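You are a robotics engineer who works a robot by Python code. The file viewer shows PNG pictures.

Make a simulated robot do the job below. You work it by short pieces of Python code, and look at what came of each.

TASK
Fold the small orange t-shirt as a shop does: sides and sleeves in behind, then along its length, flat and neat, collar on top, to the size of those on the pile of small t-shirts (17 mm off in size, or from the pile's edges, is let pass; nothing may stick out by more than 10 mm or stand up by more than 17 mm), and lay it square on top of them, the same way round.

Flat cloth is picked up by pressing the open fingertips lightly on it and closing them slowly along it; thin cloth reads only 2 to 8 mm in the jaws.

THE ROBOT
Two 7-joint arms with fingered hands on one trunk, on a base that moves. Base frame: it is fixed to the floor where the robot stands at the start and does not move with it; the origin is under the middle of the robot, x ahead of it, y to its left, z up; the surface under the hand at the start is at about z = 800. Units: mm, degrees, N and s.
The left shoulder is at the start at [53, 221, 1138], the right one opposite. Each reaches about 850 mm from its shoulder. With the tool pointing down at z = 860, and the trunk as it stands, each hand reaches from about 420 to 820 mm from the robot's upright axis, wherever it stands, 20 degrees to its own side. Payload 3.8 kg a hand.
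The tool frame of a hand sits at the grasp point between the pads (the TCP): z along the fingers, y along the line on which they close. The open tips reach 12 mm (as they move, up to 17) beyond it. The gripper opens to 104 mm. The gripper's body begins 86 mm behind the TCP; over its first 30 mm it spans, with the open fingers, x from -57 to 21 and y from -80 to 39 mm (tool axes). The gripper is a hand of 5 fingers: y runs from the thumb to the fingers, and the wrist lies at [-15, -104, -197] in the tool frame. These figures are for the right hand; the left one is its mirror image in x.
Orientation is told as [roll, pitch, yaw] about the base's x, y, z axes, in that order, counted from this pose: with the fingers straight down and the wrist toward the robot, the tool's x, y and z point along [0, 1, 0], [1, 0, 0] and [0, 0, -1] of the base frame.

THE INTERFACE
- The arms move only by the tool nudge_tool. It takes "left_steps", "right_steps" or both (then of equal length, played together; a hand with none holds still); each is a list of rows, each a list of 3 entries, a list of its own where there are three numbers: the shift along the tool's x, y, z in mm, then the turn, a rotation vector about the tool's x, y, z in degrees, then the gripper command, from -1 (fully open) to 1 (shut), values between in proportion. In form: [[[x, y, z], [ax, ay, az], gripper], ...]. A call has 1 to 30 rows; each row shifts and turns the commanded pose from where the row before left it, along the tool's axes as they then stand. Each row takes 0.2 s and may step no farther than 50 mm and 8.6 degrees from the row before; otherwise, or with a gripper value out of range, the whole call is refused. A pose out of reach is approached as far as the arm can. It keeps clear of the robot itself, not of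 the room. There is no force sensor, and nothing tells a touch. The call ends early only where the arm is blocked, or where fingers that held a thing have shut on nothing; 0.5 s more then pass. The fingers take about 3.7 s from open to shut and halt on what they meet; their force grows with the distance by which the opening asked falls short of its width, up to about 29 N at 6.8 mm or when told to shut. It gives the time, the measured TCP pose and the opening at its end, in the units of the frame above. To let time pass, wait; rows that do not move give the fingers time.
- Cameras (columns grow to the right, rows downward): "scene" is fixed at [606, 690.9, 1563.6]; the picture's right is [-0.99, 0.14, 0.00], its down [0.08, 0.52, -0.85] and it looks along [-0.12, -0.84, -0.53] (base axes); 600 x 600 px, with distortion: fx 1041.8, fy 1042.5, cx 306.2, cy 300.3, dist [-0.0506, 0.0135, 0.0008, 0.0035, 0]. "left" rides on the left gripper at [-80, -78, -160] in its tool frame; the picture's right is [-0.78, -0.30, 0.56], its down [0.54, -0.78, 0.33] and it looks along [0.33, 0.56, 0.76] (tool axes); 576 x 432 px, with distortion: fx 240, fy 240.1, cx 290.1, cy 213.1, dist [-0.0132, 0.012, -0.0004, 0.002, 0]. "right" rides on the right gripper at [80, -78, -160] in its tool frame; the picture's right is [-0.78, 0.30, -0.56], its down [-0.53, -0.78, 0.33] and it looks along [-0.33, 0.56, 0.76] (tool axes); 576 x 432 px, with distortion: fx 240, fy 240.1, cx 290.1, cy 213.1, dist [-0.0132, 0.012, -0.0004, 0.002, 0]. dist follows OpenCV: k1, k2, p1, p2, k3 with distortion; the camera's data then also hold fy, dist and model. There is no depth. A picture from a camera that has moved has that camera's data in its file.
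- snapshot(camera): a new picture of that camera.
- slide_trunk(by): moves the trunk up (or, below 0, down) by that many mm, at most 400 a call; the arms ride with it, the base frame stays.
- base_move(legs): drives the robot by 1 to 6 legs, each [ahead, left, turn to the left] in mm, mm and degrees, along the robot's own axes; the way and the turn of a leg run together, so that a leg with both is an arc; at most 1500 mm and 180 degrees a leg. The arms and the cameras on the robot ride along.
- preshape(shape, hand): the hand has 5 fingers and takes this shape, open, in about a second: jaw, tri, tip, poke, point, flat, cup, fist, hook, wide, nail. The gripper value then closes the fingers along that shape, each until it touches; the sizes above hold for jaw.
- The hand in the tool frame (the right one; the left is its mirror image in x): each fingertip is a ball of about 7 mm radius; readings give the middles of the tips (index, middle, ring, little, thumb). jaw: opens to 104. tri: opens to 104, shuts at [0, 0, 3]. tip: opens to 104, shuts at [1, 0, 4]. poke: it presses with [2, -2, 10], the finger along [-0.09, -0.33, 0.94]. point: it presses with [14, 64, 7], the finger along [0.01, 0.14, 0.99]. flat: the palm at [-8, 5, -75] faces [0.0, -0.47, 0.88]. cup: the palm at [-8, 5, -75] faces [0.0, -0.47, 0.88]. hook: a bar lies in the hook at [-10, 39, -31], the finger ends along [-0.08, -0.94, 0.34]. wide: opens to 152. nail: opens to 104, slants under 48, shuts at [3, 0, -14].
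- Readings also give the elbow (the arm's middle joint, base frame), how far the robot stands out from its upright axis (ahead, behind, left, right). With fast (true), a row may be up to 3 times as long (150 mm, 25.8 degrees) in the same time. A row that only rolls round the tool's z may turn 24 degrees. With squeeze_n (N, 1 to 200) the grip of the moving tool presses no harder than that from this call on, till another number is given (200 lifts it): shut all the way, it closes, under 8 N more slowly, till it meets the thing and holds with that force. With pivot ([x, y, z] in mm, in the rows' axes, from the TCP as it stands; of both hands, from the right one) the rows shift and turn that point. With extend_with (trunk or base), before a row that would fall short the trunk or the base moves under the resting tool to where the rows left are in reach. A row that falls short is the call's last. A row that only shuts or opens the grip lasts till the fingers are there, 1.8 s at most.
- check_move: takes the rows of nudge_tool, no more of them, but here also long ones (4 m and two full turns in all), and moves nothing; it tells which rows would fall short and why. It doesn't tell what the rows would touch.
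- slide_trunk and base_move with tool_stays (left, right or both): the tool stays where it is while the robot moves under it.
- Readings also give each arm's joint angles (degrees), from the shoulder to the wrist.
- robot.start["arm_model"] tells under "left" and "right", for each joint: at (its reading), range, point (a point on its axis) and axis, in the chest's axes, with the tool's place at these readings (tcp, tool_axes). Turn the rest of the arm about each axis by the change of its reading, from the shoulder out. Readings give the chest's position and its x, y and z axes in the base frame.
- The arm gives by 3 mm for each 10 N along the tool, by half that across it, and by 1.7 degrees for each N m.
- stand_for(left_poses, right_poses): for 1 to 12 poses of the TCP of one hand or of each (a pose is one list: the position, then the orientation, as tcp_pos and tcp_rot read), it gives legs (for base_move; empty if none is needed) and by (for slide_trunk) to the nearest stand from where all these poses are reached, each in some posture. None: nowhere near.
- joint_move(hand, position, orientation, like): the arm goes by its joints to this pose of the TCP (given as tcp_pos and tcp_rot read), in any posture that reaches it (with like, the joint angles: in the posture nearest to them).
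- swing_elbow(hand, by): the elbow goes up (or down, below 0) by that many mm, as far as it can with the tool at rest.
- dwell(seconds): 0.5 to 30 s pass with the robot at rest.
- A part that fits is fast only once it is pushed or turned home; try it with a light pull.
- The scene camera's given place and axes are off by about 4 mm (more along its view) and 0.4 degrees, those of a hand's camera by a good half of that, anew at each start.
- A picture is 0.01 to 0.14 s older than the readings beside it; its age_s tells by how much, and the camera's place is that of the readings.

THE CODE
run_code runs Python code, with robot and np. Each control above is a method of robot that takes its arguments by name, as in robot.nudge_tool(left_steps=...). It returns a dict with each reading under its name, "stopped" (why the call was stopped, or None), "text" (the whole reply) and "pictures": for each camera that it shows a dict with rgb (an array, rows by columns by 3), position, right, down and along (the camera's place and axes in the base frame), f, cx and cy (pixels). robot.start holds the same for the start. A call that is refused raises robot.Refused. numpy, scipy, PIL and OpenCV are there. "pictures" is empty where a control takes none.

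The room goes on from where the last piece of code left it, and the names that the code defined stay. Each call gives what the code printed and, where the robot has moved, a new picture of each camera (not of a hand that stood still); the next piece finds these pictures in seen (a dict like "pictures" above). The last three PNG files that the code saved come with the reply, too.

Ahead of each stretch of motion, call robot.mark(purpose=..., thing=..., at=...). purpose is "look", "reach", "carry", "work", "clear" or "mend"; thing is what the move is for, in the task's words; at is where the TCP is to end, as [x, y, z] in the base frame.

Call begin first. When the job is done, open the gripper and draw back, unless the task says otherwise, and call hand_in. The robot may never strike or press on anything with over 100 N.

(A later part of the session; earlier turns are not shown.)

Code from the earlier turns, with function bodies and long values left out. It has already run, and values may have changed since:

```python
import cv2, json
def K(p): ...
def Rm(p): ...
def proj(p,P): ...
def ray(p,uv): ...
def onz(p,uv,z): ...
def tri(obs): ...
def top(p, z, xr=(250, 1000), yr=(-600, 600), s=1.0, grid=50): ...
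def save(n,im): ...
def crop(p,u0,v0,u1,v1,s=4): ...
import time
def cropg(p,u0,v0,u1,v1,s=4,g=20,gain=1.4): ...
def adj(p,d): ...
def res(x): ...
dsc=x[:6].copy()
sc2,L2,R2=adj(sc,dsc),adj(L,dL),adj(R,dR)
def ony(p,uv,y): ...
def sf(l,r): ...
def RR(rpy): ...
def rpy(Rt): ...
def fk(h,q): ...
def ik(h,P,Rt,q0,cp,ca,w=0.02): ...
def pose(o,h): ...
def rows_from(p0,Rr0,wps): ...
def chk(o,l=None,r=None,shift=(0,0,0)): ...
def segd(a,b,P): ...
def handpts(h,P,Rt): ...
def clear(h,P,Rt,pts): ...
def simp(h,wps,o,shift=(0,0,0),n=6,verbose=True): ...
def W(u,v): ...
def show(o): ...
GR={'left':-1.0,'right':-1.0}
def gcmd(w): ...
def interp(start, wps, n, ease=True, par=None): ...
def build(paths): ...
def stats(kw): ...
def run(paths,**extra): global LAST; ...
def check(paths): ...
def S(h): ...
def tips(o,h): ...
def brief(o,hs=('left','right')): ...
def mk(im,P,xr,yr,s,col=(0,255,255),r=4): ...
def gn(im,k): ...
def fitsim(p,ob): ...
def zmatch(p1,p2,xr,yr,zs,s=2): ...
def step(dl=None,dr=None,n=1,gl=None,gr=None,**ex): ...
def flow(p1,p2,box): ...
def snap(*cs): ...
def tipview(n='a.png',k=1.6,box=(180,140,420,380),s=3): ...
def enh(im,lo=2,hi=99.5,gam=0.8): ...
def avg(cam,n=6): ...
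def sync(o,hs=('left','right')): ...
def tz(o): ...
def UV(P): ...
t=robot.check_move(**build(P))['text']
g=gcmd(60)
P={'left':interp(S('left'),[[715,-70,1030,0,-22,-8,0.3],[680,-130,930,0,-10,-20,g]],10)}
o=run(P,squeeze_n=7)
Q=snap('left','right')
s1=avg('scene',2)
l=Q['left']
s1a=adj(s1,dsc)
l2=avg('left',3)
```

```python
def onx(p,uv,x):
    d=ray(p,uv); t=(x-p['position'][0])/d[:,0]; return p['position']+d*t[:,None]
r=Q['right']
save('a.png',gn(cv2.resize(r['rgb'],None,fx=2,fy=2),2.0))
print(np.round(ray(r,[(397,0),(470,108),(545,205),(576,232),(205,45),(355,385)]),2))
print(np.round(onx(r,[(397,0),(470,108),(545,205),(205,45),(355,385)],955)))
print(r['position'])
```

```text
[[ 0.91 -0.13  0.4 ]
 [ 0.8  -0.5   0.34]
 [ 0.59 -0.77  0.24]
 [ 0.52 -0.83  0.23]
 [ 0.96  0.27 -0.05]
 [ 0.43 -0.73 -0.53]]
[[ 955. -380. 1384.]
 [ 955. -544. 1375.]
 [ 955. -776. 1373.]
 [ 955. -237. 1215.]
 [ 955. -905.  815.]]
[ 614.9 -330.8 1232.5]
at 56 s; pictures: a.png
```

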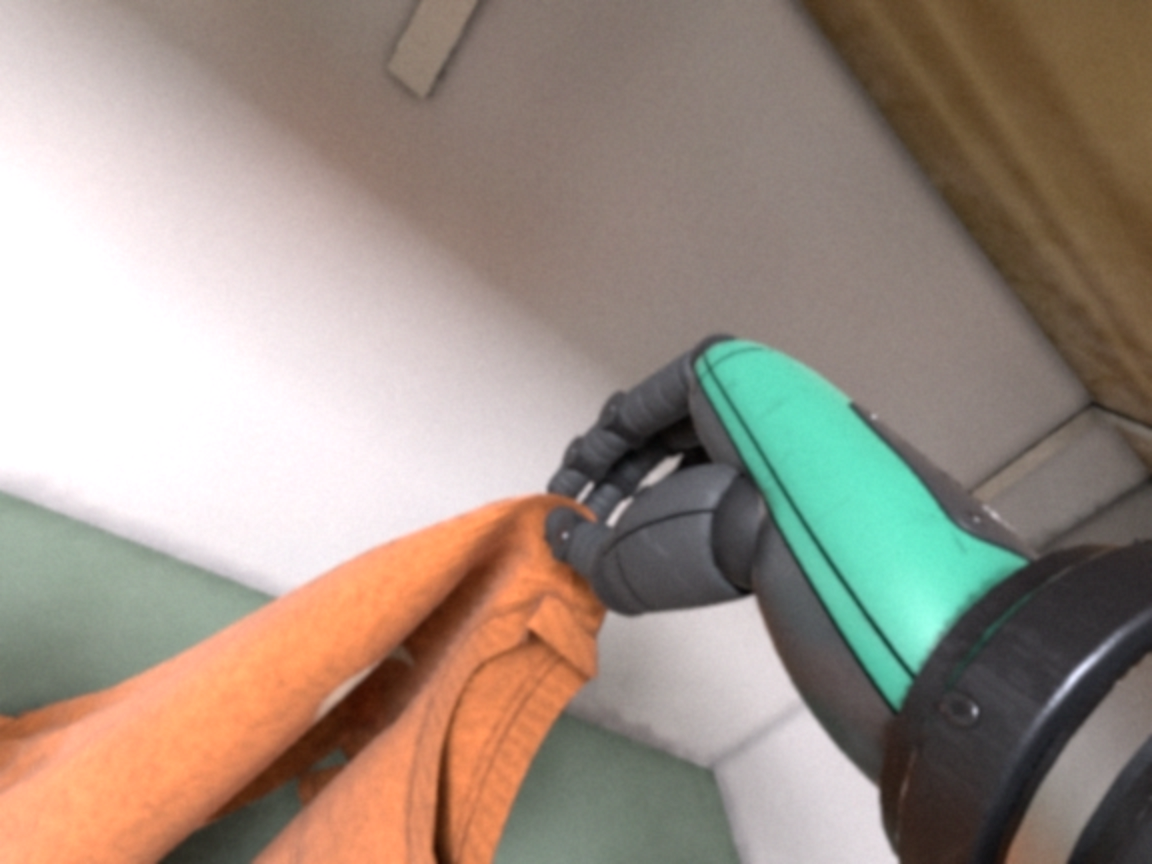

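```python
print(np.round(onz(sc2,[(56,599),(60,300),(66,5)],1375)))
print(np.round(onz(sc2,[(56,599),(60,300),(66,5)],1350)))
```

```text
[[ 640.  516. 1375.]
 [ 646.  381. 1375.]
 [ 662.   20. 1375.]]
[[ 645.  493. 1350.]
 [ 652.  340. 1350.]
 [ 670.  -69. 1350.]]
at 56 s; pictures: none, as the robot has not moved
```

```python
robot.mark(purpose='mend',thing='small orange t-shirt',at=[530,-270,1290])
g=GR['left']
P={'left':interp(S('left'),[[590,-70,945,0,-22,-40,g],[490,-80,940,0,-35,-60,g]],18,par=[0,0.8,2]),
   'right':interp(S('right'),[[650,-350,1205,0,-45,25,1],[530,-270,1290,0,-55,55,1]],18,par=[0,1,2])}
check(P)
simp('right',[[650,-350,1205,0,-45,25],[530,-270,1290,0,-55,55]],o)
simp('left',[[590,-70,945,0,-22,-40],[490,-80,940,0,-35,-60]],o)
```

```text
{'left_steps': (18, np.float64(16.6), np.float64(3.5)), 'right_steps': (18, np.float64(22.0), np.float64(4.1))}
every row is in reach
right [650, -350, 1205, 0, -45, 25] err 0.0 [83.0, 48.0, -49.0, 104.0, 49.0, -46.0, 31.0] elb [263.0, -654.0, 1102.0] {'fore': 174, 'wrist': 163, 'neck': 141, 'hand': 122}
right [530, -270, 1290, 0, -55, 55] err 0.0 [83.0, 48.0, -39.0, 110.0, 88.0, -38.0, 4.0] elb [259.0, -658.0, 1106.0] {'fore': 247, 'wrist': 231, 'neck': 208, 'hand': 189}
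left [590, -70, 945, 0, -22, -40] err 0.0 [73.0, 63.0, -68.0, 105.0, 79.0, -33.0, -1.0] elb [198.0, 238.0, 1082.0] {'fore': 427, 'wrist': 409, 'neck': 375, 'hand': 356}
left [490, -80, 940, 0, -35, -60] err 0.0 [47.0, 76.0, -50.0, 116.0, 135.0, -27.0, -65.0] elb [123.0, 268.0, 1080.0] {'fore': 548, 'wrist': 530, 'neck': 455, 'hand': 390}
at 56 s; pictures: scene
```

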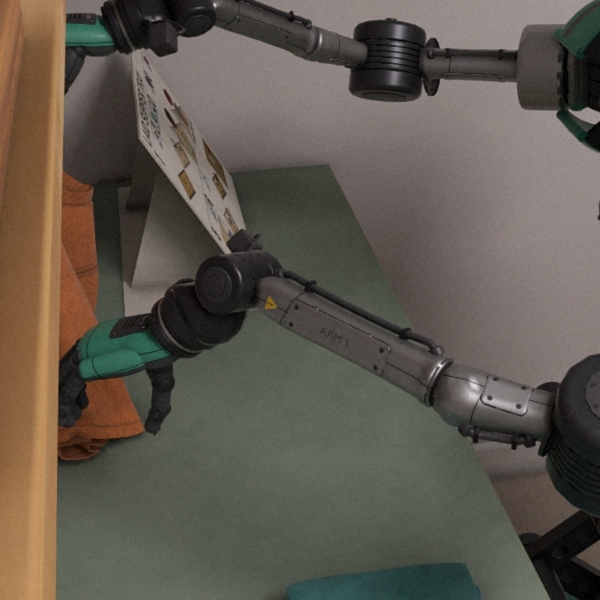

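```python
P={'left':interp(S('left'),[[595,-75,940,0,-20,-32,g],[510,-70,930,0,-28,-42,g]],18,par=[0,0.8,2]),
   'right':interp(S('right'),[[650,-350,1205,0,-45,25,1],[540,-270,1290,0,-55,55,1]],18,par=[0,1,2])}
t=robot.check_move(**build(P))['text']; print(t.split('\n')[0])
if 'short' not in t:
    o=run(P,squeeze_n=15); brief(o)
```

```text
every row is in reach
t 60.4 stopped None
left [510.6, -69.7, 931.1] [-0.1, -27.9, -41.7] d [0.6, 0.3, 1.1] w 59.8 tips [[-4.9, 37.2, 4.1], [10.9, 37.7, 3.9], [26.7, 36.9, 0.8], [41.2, 39.5, -12.1], [-0.2, -37.7, 3.3]] q [66.4, 78.7, -70.6, 123.3, 70.9, -18.3, 8.0] elb [129.9, 271.1, 1102.2]
right [539.4, -270.0, 1289.9] [-0.1, -55.2, 55.1] d [-0.6, 0.0, -0.1] w 5.7 tips [[5.5, 10.9, 3.8], [-11.2, 9.9, 4.3], [-28.1, 4.7, 0.0], [-42.9, 7.9, -11.4], [1.9, -4.6, 0.6]] q [84.7, 48.4, -41.6, 108.3, 89.5, -36.7, 2.6] elb [261.1, -658.1, 1111.1]
at 60 s; pictures: scene, right, left
```

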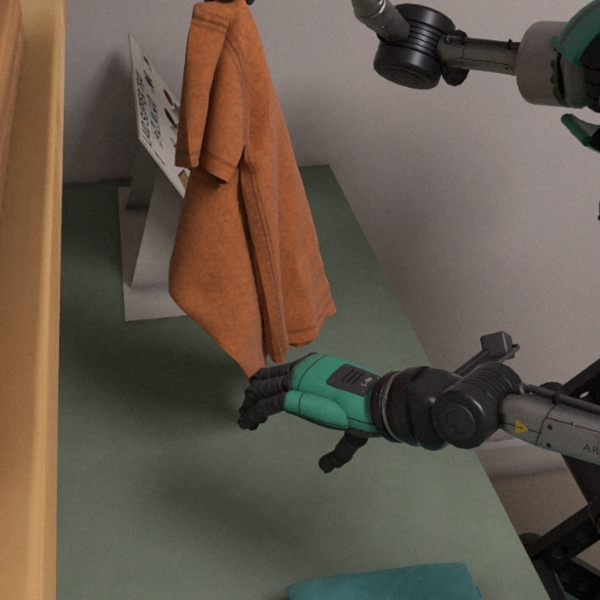

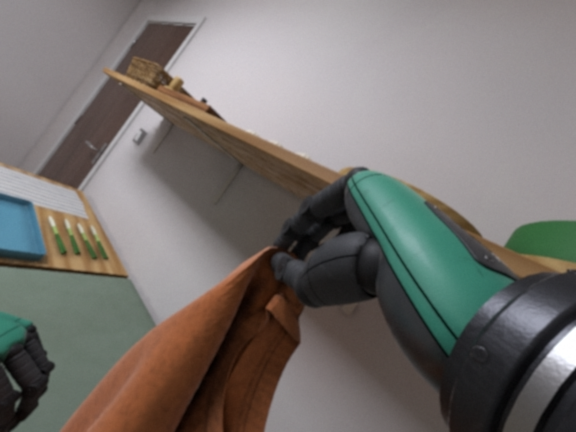

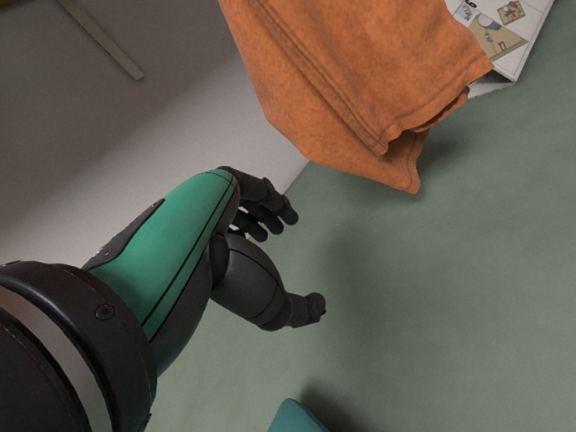

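```python
s1=avg('scene',2); l=avg('left',2); s1a=adj(s1,dsc)
save('a.png',cropg(s1,150,0,360,400,3,gain=1.7))
save('b.png',cropg(s1,230,280,350,390,9,g=10,gain=1.8))
save('c.png',cropg(l,300,20,510,210,6,gain=1.5))
```

```text
at 64 s; pictures: a.png, b.png, c.png
```

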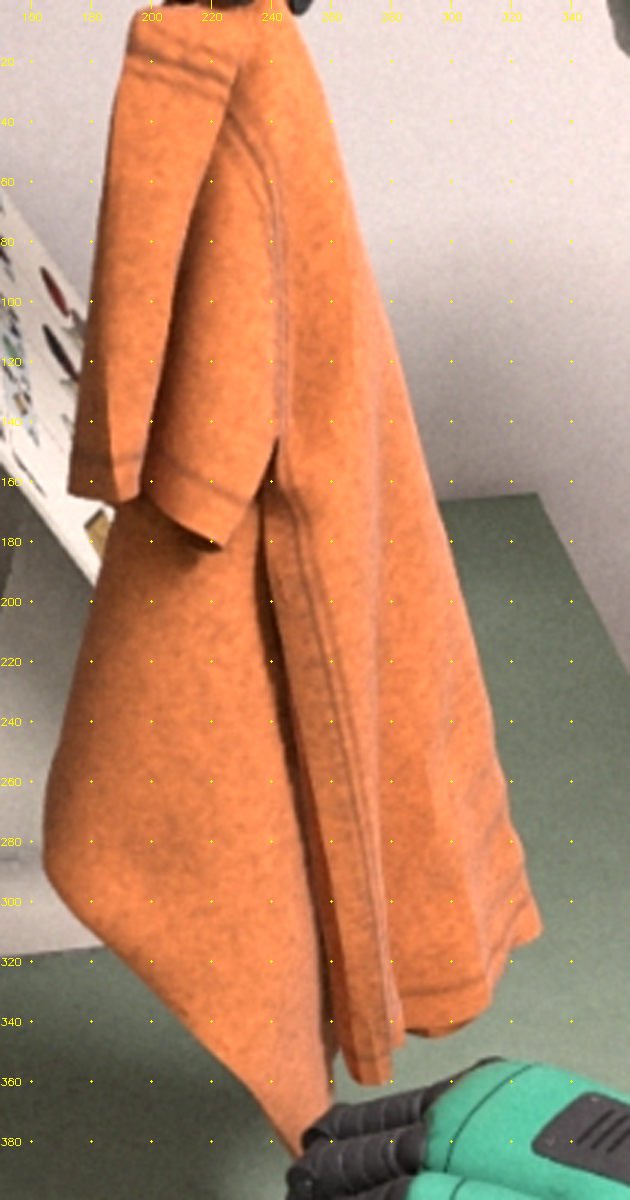

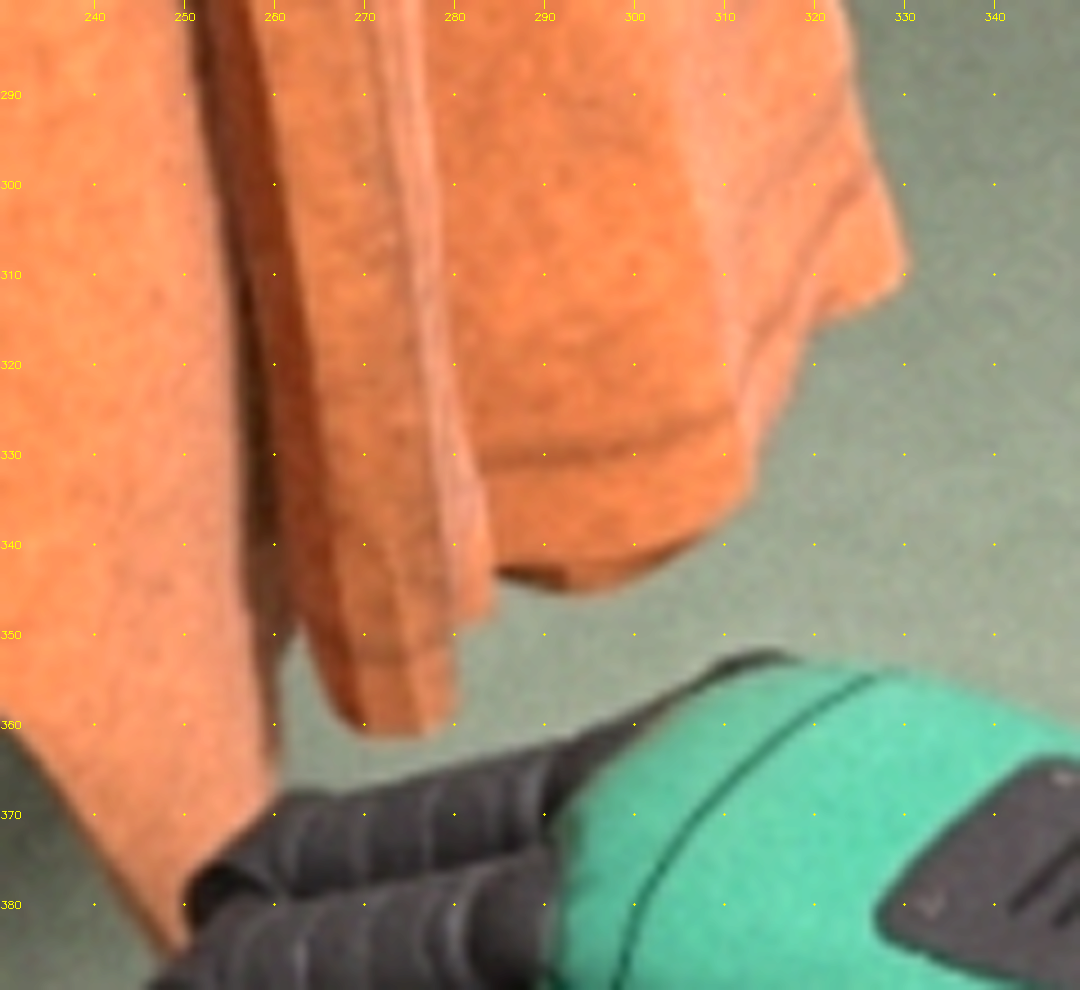

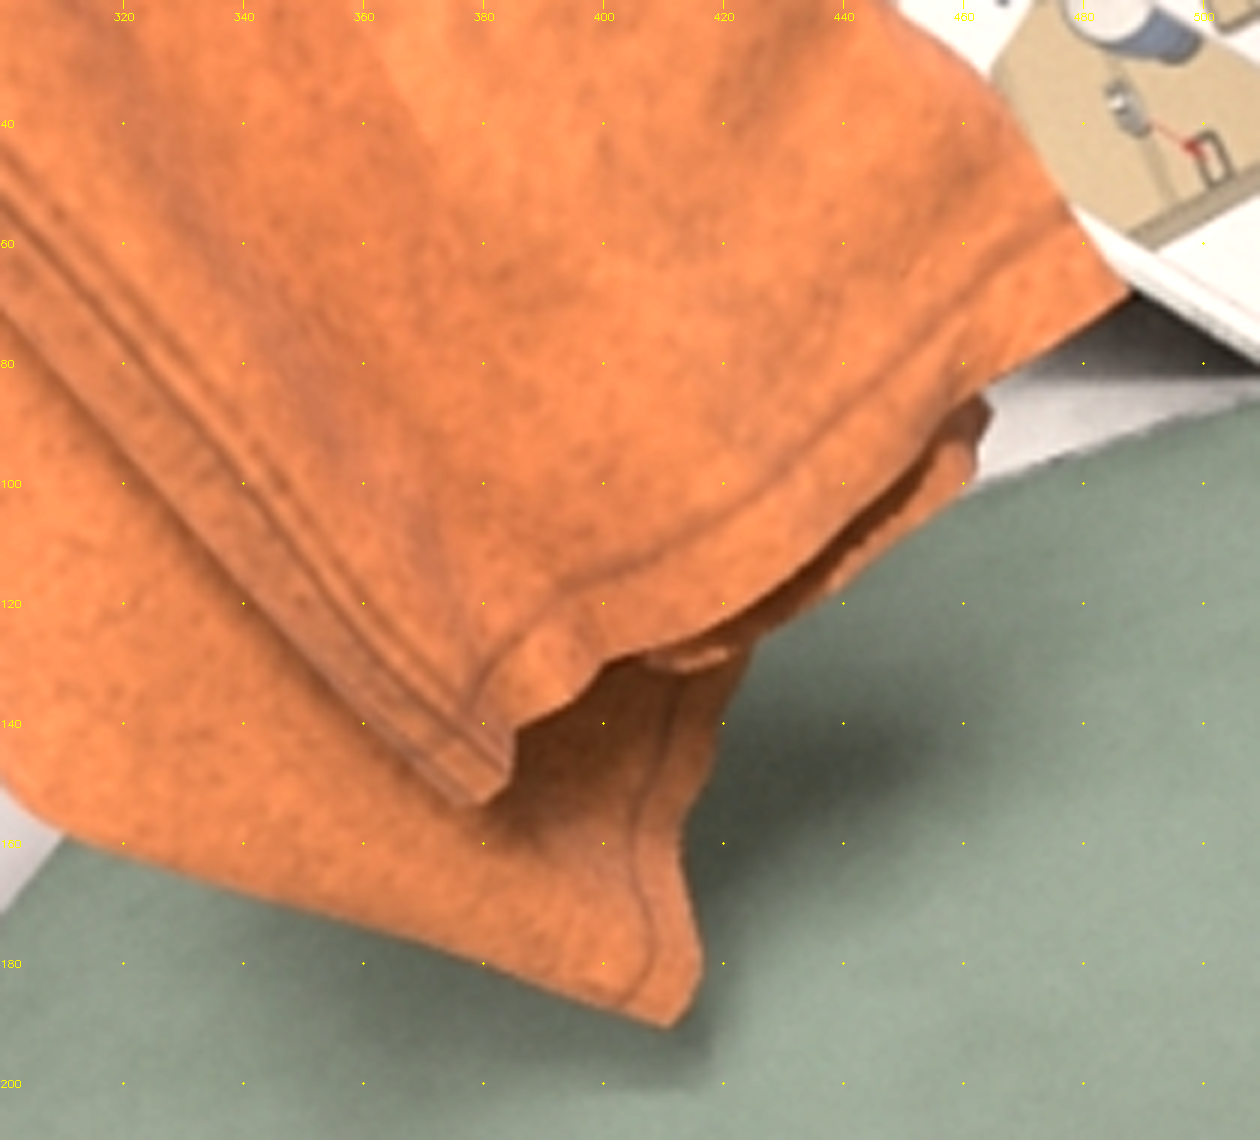

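```python
for n,a_,b_ in (('seam end',(279,359),(384,149)),('loop',(271,361),(378,153.5)),('ridge',(330,310.5),(487.5,68)),('near corner',(252,388),(411,190)),('bump',(284,348),(396,135)),('elbow',(164,285),(305,155))):
    X,e=tri([(s1a,a_),(l,b_)]); print(n,np.round(X),e)
# epipolar match of hem edges
def match(ls,ss):
    ss=np.array(ss,float); t=np.linspace(0,len(ss)-1,200); sd=np.c_[np.interp(t,range(len(ss)),ss[:,0]),np.interp(t,range(len(ss)),ss[:,1])]
    for b_ in ls:
        c=[(np.abs(np.concatenate(tri([(s1a,a_),(l,b_)])[1])).sum(),i) for i,a_ in enumerate(sd)]
        e,i=min(c); print(b_,np.round(sd[i]),np.round(tri([(s1a,sd[i]),(l,b_)])[0]),round(e,1))
match([(385,141),(395,136),(402,129),(415,125),(430,117),(445,104),(460,86),(475,76),(487,68)],[(279,356),(284,348),(285,342),(295,343),(305,340),(312,335),(316,325),(320,316),(330,311)])
print()
match([(425,125),(440,116),(460,100),(464,88)],[(262,349),(284,345),(295,345.5),(303,342)])
```

```text
seam end [ 505. -209.  923.] [array([0.1, 1.3]), array([-0.1, -1.5])]
loop [ 513. -209.  921.] [array([0.1, 2.1]), array([-0.2, -2.3])]
ridge [ 438. -281.  932.] [array([-0.5,  1.9]), array([ 0.9, -3.2])]
near corner [ 529. -243.  849.] [array([ 3.2, 11.3]), array([ -2.8, -10.3])]
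bump [ 497. -224.  926.] [array([-0. ,  1.5]), array([-0.1, -1.7])]
elbow [ 620. -228.  972.] [array([ 1.9, 36.1]), array([ -6.1, -28.2])]
(385, 141) [280. 355.] [ 503. -213.  928.] 0.0
(395, 136) [282. 352.] [ 500. -225.  923.] 0.2
(402, 129) [284. 347.] [ 496. -233.  924.] 0.0
(415, 125) [285. 345.] [ 494. -249.  915.] 0.0
(430, 117) [302. 341.] [ 474. -244.  922.] 0.0
(445, 104) [313. 333.] [ 462. -250.  927.] 0.2
(460, 86) [317. 322.] [ 455. -266.  930.] 0.0
(475, 76) [320. 317.] [ 449. -282.  927.] 0.2
(487, 68) [325. 313.] [ 442. -287.  927.] 0.2

(425, 125) [280. 346.] [ 496. -268.  902.] 0.0
(440, 116) [303. 342.] [ 472. -254.  914.] 0.9
(460, 100) [303. 342.] [ 468. -279.  904.] 15.3
(464, 88) [303. 342.] [ 466. -282.  907.] 29.2
at 64 s; pictures: none, as the robot has not moved
```

```python
robot.mark(purpose='mend',thing='small orange t-shirt',at=[500,-150,975])
g=gcmd(50)
P={'left':interp(S('left'),[[503,-140,972,-75,0,-13,g]],14),
   'right':interp(S('right'),[[550,-245,1292,0,-55,85,1]],14)}
check(P)
simp('left',[[503,-140,972,-75,0,-13],[478,-270,950,-75,0,-13]],o)
simp('right',[[550,-245,1292,0,-55,85]],o)
```

```text
{'left_steps': (14, np.float64(7.3), np.float64(7.1)), 'right_steps': (14, np.float64(2.4), np.float64(2.7))}
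every row is in reach
left [503, -140, 972, -75, 0, -13] err 0.0 [53.0, 65.0, -57.0, 106.0, 144.0, -29.0, 3.0] elb [166.0, 244.0, 1045.0] {'fore': 553, 'wrist': 535, 'neck': 441, 'hand': 369}
left [478, -270, 950, -75, 0, -13] err 0.0 [70.0, 53.0, -83.0, 111.0, 127.0, -7.0, 20.0] elb [229.0, 205.0, 1045.0] {'fore': 431, 'wrist': 413, 'neck': 316, 'hand': 242}
right [550, -245, 1292, 0, -55, 85] err 0.0 [85.0, 26.0, -31.0, 76.0, 122.0, -65.0, -40.0] elb [321.0, -566.0, 1100.0] {'fore': 208, 'wrist': 218, 'neck': 233, 'hand': 257}
at 64 s; pictures: scene
```

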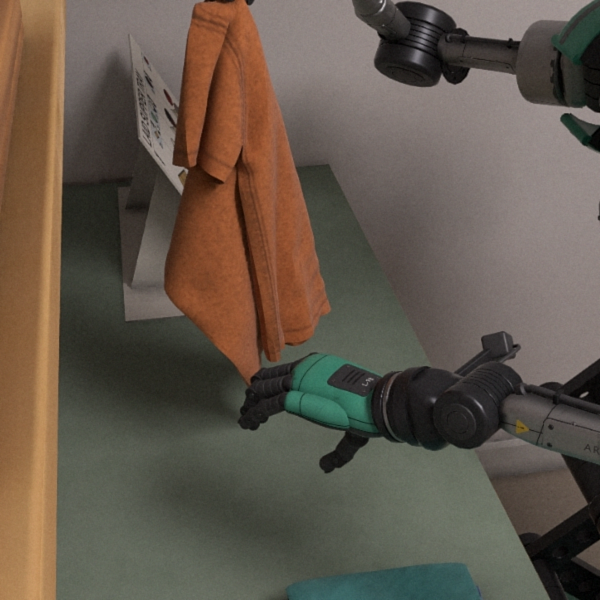

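```python
for yw,rl in((-23,-75),(-23,-65),(-13,-65)):
    w=[[505,-140,975,rl,0,yw],[465,-265,950,rl,0,yw],[560,-110,1120,-35,-20,-10],[680,-40,1190,0,-35,0]]
    simp('left',w,o); print(chk(o,l=w)['text'].split('\n')[0])
```

```text
left [505, -140, 975, -75, 0, -23] err 0.0 [57.0, 59.0, -58.0, 96.0, 145.0, -44.0, -1.0] elb [192.0, 228.0, 1037.0] {'fore': 553, 'wrist': 535, 'neck': 438, 'hand': 360}
left [465, -265, 950, -75, 0, -23] err 0.0 [61.0, 50.0, -70.0, 106.0, 133.0, -24.0, 10.0] elb [223.0, 196.0, 1019.0] {'fore': 436, 'wrist': 418, 'neck': 319, 'hand': 241}
left [560, -110, 1120, -35, -20, -10] err 0.0 [100.0, 67.0, -76.0, 113.0, 87.0, -38.0, 46.0] elb [191.0, 248.0, 1149.0] {'fore': 462, 'wrist': 444, 'neck': 346, 'hand': 267}
left [680, -40, 1190, 0, -35, 0] err 0.0 [112.0, 50.0, -82.0, 97.0, 44.0, -60.0, 57.0] elb [257.0, 194.0, 1192.0] {'fore': 514, 'wrist': 496, 'neck': 469, 'hand': 409}
every row is in reach
left [505, -140, 975, -65, 0, -23] err 0.0 [63.0, 61.0, -61.0, 100.0, 134.0, -43.0, 6.0] elb [195.0, 233.0, 1056.0] {'fore': 548, 'wrist': 530, 'neck': 435, 'hand': 356}
left [465, -265, 950, -65, 0, -23] err 0.0 [70.0, 52.0, -76.0, 109.0, 114.0, -24.0, 27.0] elb [234.0, 201.0, 1046.0] {'fore': 433, 'wrist': 415, 'neck': 318, 'hand': 237}
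left [560, -110, 1120, -35, -20, -10] err 0.0 [96.0, 67.0, -72.0, 113.0, 86.0, -39.0, 45.0] elb [193.0, 248.0, 1142.0] {'fore': 458, 'wrist': 440, 'neck': 344, 'hand': 264}
left [680, -40, 1190, 0, -35, 0] err 0.0 [109.0, 50.0, -79.0, 97.0, 43.0, -61.0, 56.0] elb [260.0, 193.0, 1184.0] {'fore': 514, 'wrist': 496, 'neck': 469, 'hand': 409}
every row is in reach
left [505, -140, 975, -65, 0, -13] err 0.0 [62.0, 67.0, -63.0, 109.0, 127.0, -29.0, 17.0] elb [173.0, 248.0, 1067.0] {'fore': 549, 'wrist': 531, 'neck': 439, 'hand': 364}
left [465, -265, 950, -65, 0, -13] err 0.0 [69.0, 55.0, -78.0, 117.0, 76.0, -16.0, 67.0] elb [223.0, 212.0, 1050.0] {'fore': 437, 'wrist': 419, 'neck': 323, 'hand': 245}
left [560, -110, 1120, -35, -20, -10] err 0.0 [92.0, 66.0, -67.0, 113.0, 85.0, -41.0, 45.0] elb [195.0, 246.0, 1133.0] {'fore': 460, 'wrist': 442, 'neck': 348, 'hand': 270}
left [680, -40, 1190, 0, -35, 0] err 0.0 [106.0, 49.0, -74.0, 97.0, 42.0, -63.0, 54.0] elb [263.0, 192.0, 1173.0] {'fore': 514, 'wrist': 496, 'neck': 469, 'hand': 409}
every row is in reach
at 64 s; pictures: scene
```

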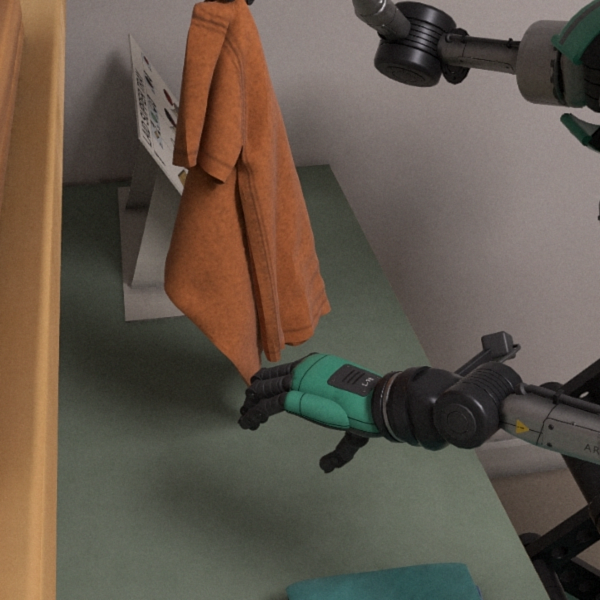

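```python
robot.mark(purpose='mend',thing='small orange t-shirt',at=[520,-155,975])
P={'left':interp(S('left'),[[520,-155,975,-72,0,-22,g]],14),
   'right':interp(S('right'),[[552,-255,1292,0,-55,77,1]],14)}
t=robot.check_move(**build(P))['text']; print(t.split('\n')[0])
if 'short' not in t:
    o=run(P); brief(o)
    time.sleep(3)
    s1=avg('scene',2); l=avg('left',2); s1a=adj(s1,dsc)
    save('b.png',cropg(s1,200,240,380,420,6,g=10,gain=1.8))
    save('c.png',cropg(l,200,100,500,400,4,gain=1.5))
```

```text
every row is in reach
t 67.2 stopped None
left [519.8, -155.0, 975.8] [-72.0, -0.1, -22.1] d [-0.2, 0.0, 0.8] w 50.2 tips [[-6.8, 31.2, 4.3], [11.1, 31.8, 3.5], [27.7, 32.7, 1.3], [41.1, 35.0, -11.5], [0.2, -33.7, 1.9]] q [64.1, 57.6, -64.4, 95.2, 143.2, -40.8, 1.4] elb [207.9, 222.1, 1048.0]
right [552.3, -254.2, 1291.9] [0.1, -55.0, 77.0] d [0.3, 0.8, -0.1] w 5.7 tips [[5.5, 10.9, 3.8], [-10.3, 9.0, 3.2], [-28.1, 4.7, 0.0], [-42.9, 7.9, -11.4], [1.9, -4.6, 0.6]] q [83.4, 31.7, -33.0, 84.8, 117.8, -56.3, -33.7] elb [307.2, -592.0, 1094.7]
at 68 s; pictures: scene, right, left, b.png, c.png
```

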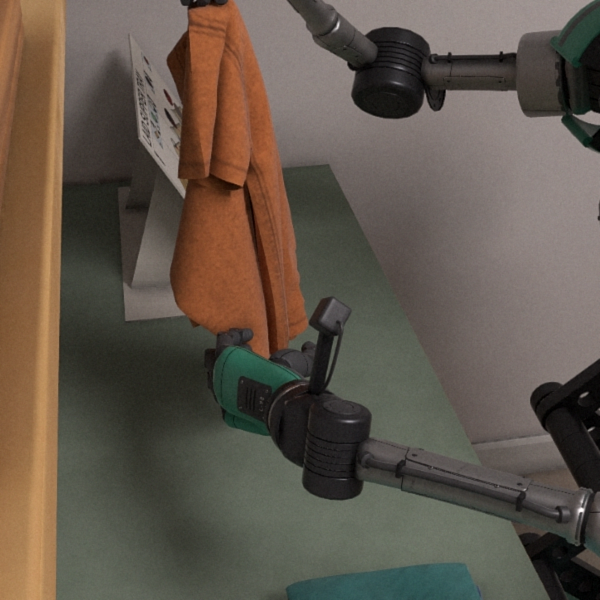

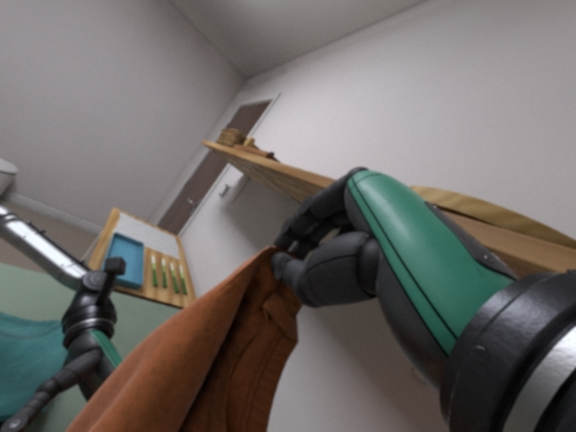

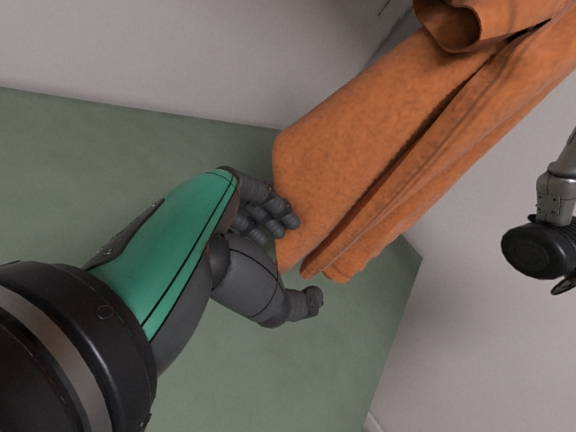

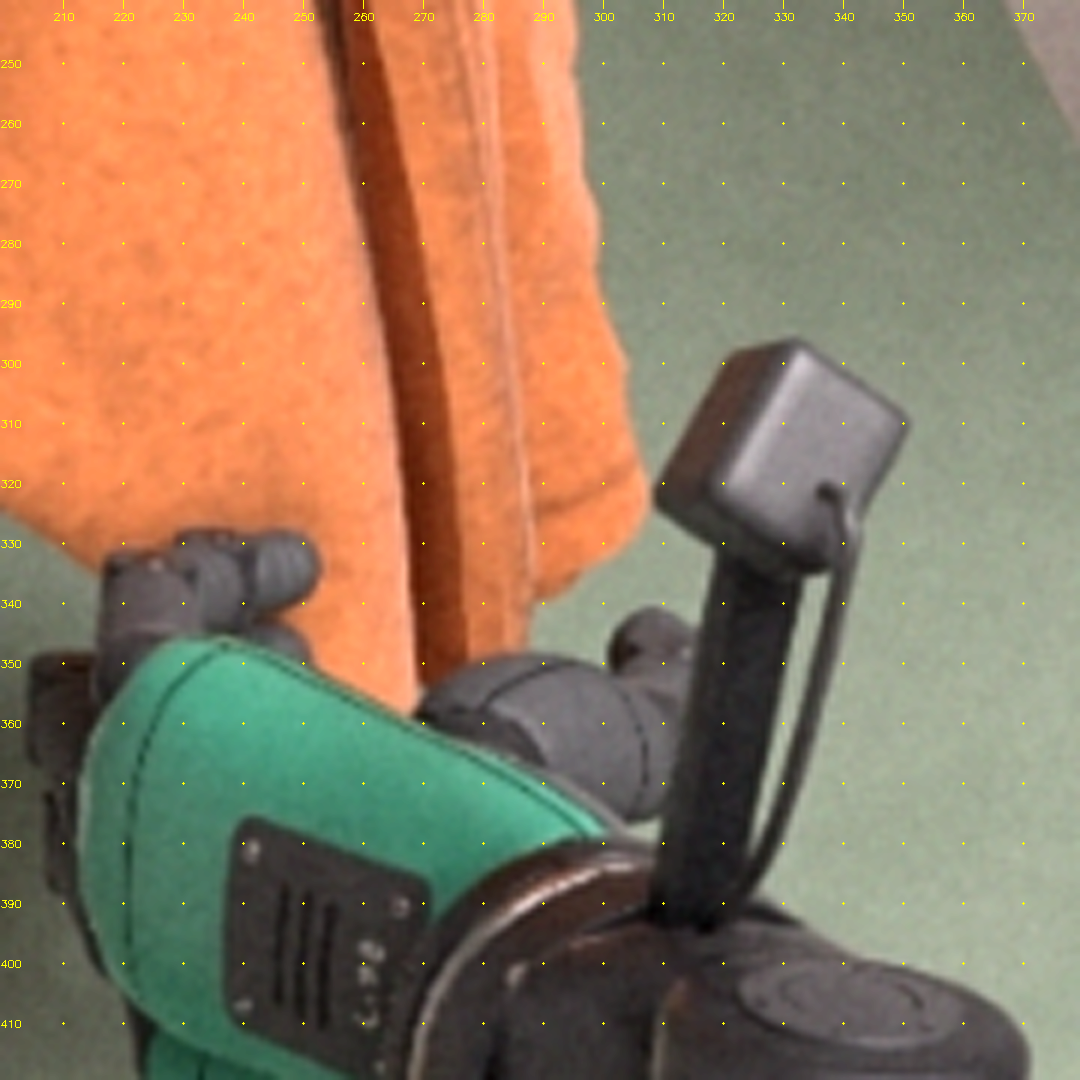

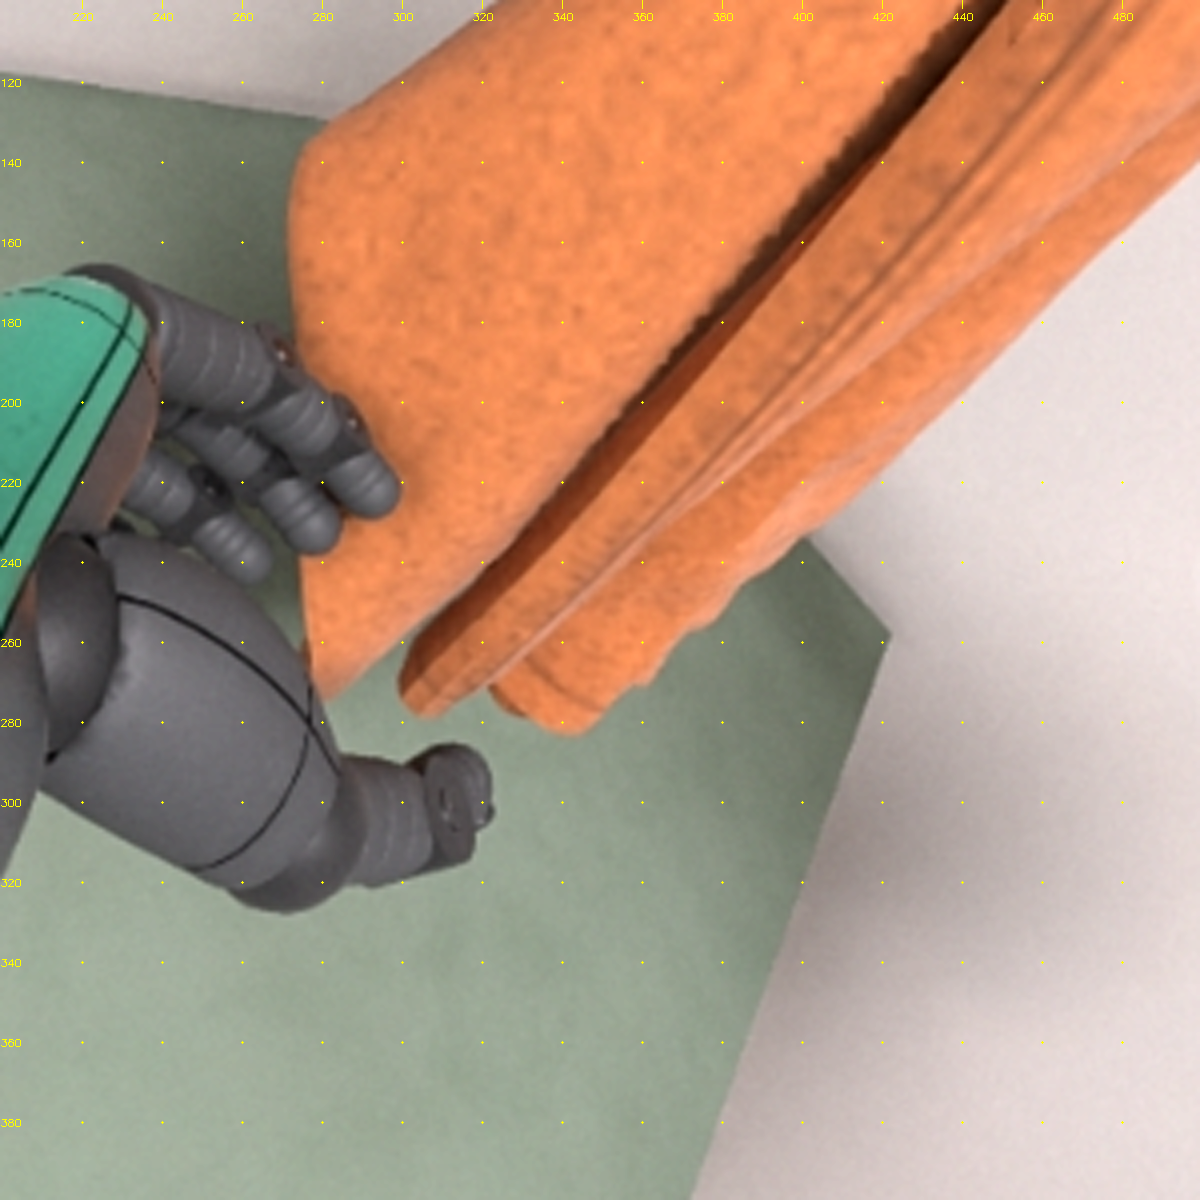

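```python
print('ridge near edge'); match([(305,278),(320,258),(345,230)],[(280,366),(279,350),(277,320),(273,290),(268,260),(264,240)])
print('seam'); match([(320,268),(345,245),(380,208)],[(287,362),(286.5,345),(285,310),(281,275),(276,240)])
print('flap back silhouette');match([(300,268),(330,232),(370,190)],[(269,362),(268,340),(265,300),(260,265),(255,240)])
print('body fold');match([(285,272),(310,250),(345,217)],[(270,385),(268,350),(265,305),(260,270),(253,240)])
print('front hem');match([(323,274),(332,281),(343,283),(352,276),(361,270)],[(285,346),(289,339),(296,335),(303,330),(307,325),(307,318),(304,308)])
def toolc(P,h,o):
    p,Rt=pose(o,h); return np.round((np.atleast_2d(P)-p)@Rt,1)
```

```text
ridge near edge
(305, 278) [279. 358.] [ 505. -203.  931.] 0.3
(320, 258) [278. 333.] [ 509. -176.  981.] 0.3
(345, 230) [275. 305.] [ 512. -166. 1021.] 0.1
seam
(320, 268) [286. 336.] [ 502. -165.  983.] 0.0
(345, 245) [285. 311.] [ 504. -157. 1018.] 0.0
(380, 208) [282. 283.] [ 507. -147. 1057.] 0.4
flap back silhouette
(300, 268) [269. 357.] [ 516. -203.  933.] 0.0
(330, 232) [266. 314.] [ 520. -178. 1003.] 0.2
(370, 190) [261. 274.] [ 524. -176. 1050.] 0.0
body fold
(285, 272) [269. 368.] [ 519. -175.  939.] 0.1
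(310, 250) [267. 337.] [ 520. -178.  976.] 0.7
(345, 217) [264. 298.] [ 522. -179. 1021.] 0.2
front hem
(323, 274) [303. 329.] [ 496.  -84. 1044.] 0.0
(332, 281) [288. 341.] [ 483. -308.  879.] 0.0
(343, 283) [306. 327.] [ 484. -152. 1002.] 0.0
(352, 276) [307. 319.] [ 487. -126. 1027.] 0.0
(361, 270) [305. 312.] [ 485. -151. 1020.] 0.0
at 68 s; pictures: none, as the robot has not moved
```

```python
robot.mark(purpose='reach',thing='small orange t-shirt',at=[465,-274,950])
g=gcmd(36)
P={'left':interp(S('left'),[[510,-190,956,-72,0,-22,g],[502,-214,951,-72,0,-22,g]],6,par=[0,3,6])}
P['left'][:,6]=g
o=run(P,squeeze_n=7); brief(o,['left'])
Q=snap('left','scene'); i1=gn(crop(Q['left'],200,140,440,380,3),1.4); j1=gn(crop(Q['scene'],190,230,370,410,4),1.7)
P={'left':interp(S('left'),[[483,-236,950,-72,0,-22,g]],4)}
o=run(P); brief(o,['left'])
Q=snap('left','scene'); i2=gn(crop(Q['left'],200,140,440,380,3),1.4); j2=gn(crop(Q['scene'],190,230,370,410,4),1.7)
save('a.png',np.hstack([i1,i2])); save('b.png',np.hstack([j1,j2]))
```

```text
t 69.8 stopped None
left [501.8, -213.9, 951.9] [-71.9, -0.1, -22.1] d [-0.2, 0.1, 0.9] w 36.4 tips [[-6.1, 25.1, 3.2], [11.0, 25.4, 3.6], [28.3, 26.3, -0.1], [42.8, 27.5, -12.1], [0.0, -25.7, 2.8]] q [62.8, 53.0, -67.8, 99.5, 137.2, -31.9, 5.0] elb [219.9, 206.0, 1032.2]
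t 71.1 stopped None
left [482.9, -236.5, 950.7] [-71.8, -0.1, -22.1] d [-0.1, -0.5, 0.7] w 36.4 tips [[-6.1, 25.1, 3.2], [11.0, 25.4, 3.6], [28.3, 26.3, -0.1], [42.8, 27.5, -12.1], [0.0, -25.7, 2.8]] q [64.6, 53.3, -72.0, 104.1, 135.5, -26.5, 7.4] elb [220.8, 207.0, 1036.0]
at 71 s; pictures: scene, left, a.png, b.png
```

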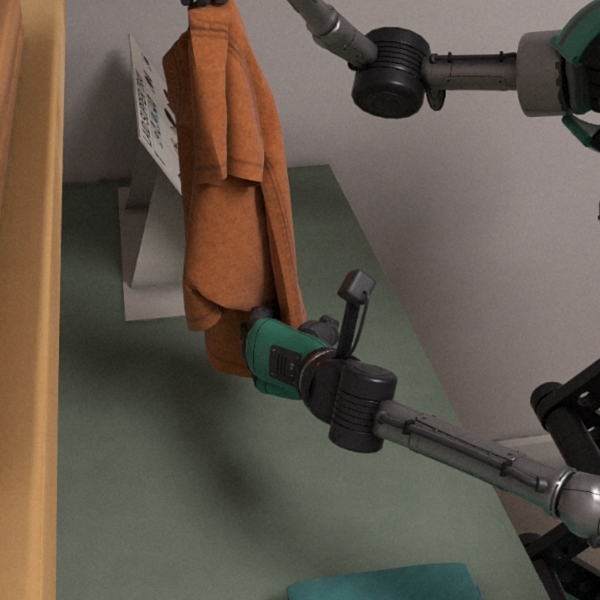

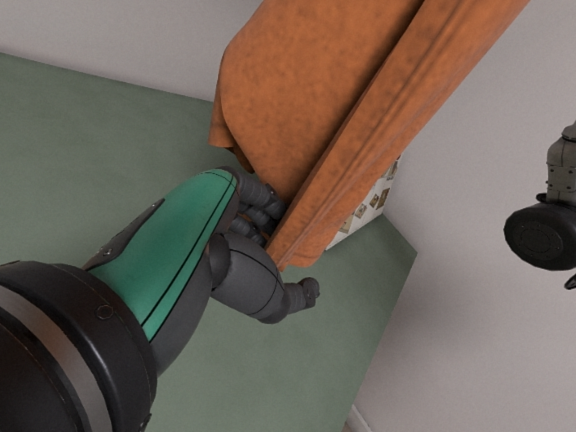

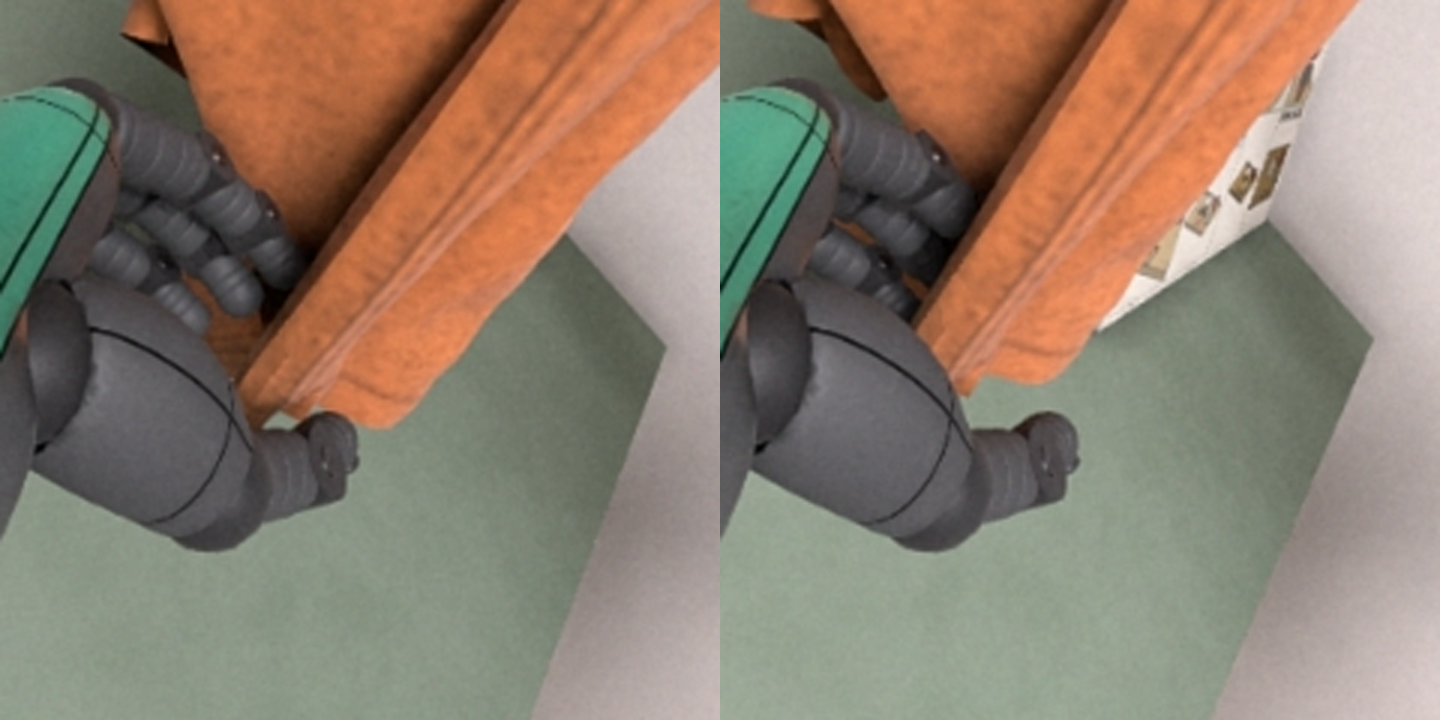

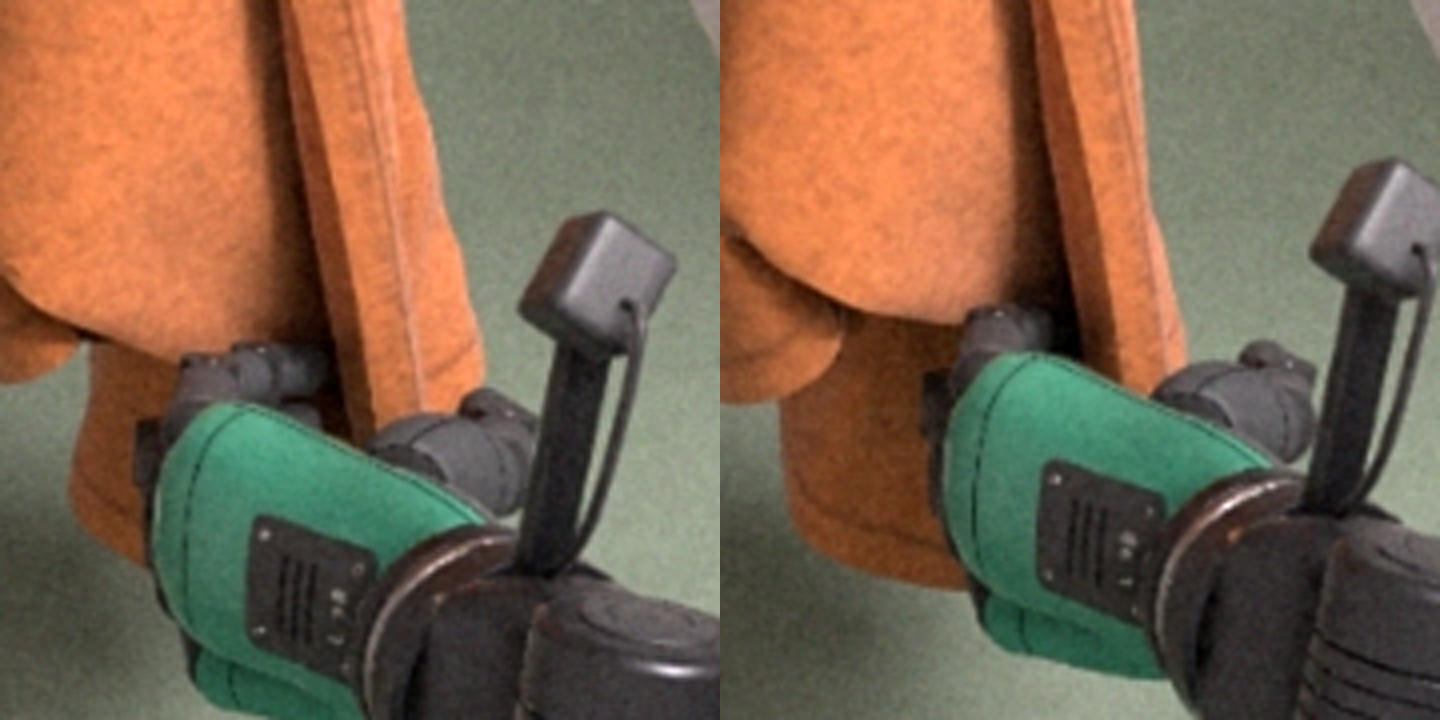

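```python
P={'left':interp(S('left'),[[464,-274,952,-72,0,-22,g]],7)}
o=run(P); brief(o,['left'])
time.sleep(2)
Q=snap('left','scene'); i2=gn(crop(Q['left'],200,140,440,380,4),1.4); j2=gn(crop(Q['scene'],170,180,410,420,4),1.7)
save('a.png',np.hstack([i2,j2]))
```

```text
t 74.0 stopped None
left [463.9, -274.3, 953.1] [-71.8, -0.2, -22.1] d [-0.1, -0.3, 1.1] w 36.4 tips [[-6.1, 25.1, 3.2], [11.0, 25.4, 3.6], [28.3, 26.3, -0.1], [42.8, 27.5, -12.1], [0.0, -25.7, 2.8]] q [68.3, 50.9, -77.7, 108.1, 129.3, -19.6, 14.9] elb [235.0, 198.0, 1040.8]
at 75 s; pictures: scene, left, a.png
```

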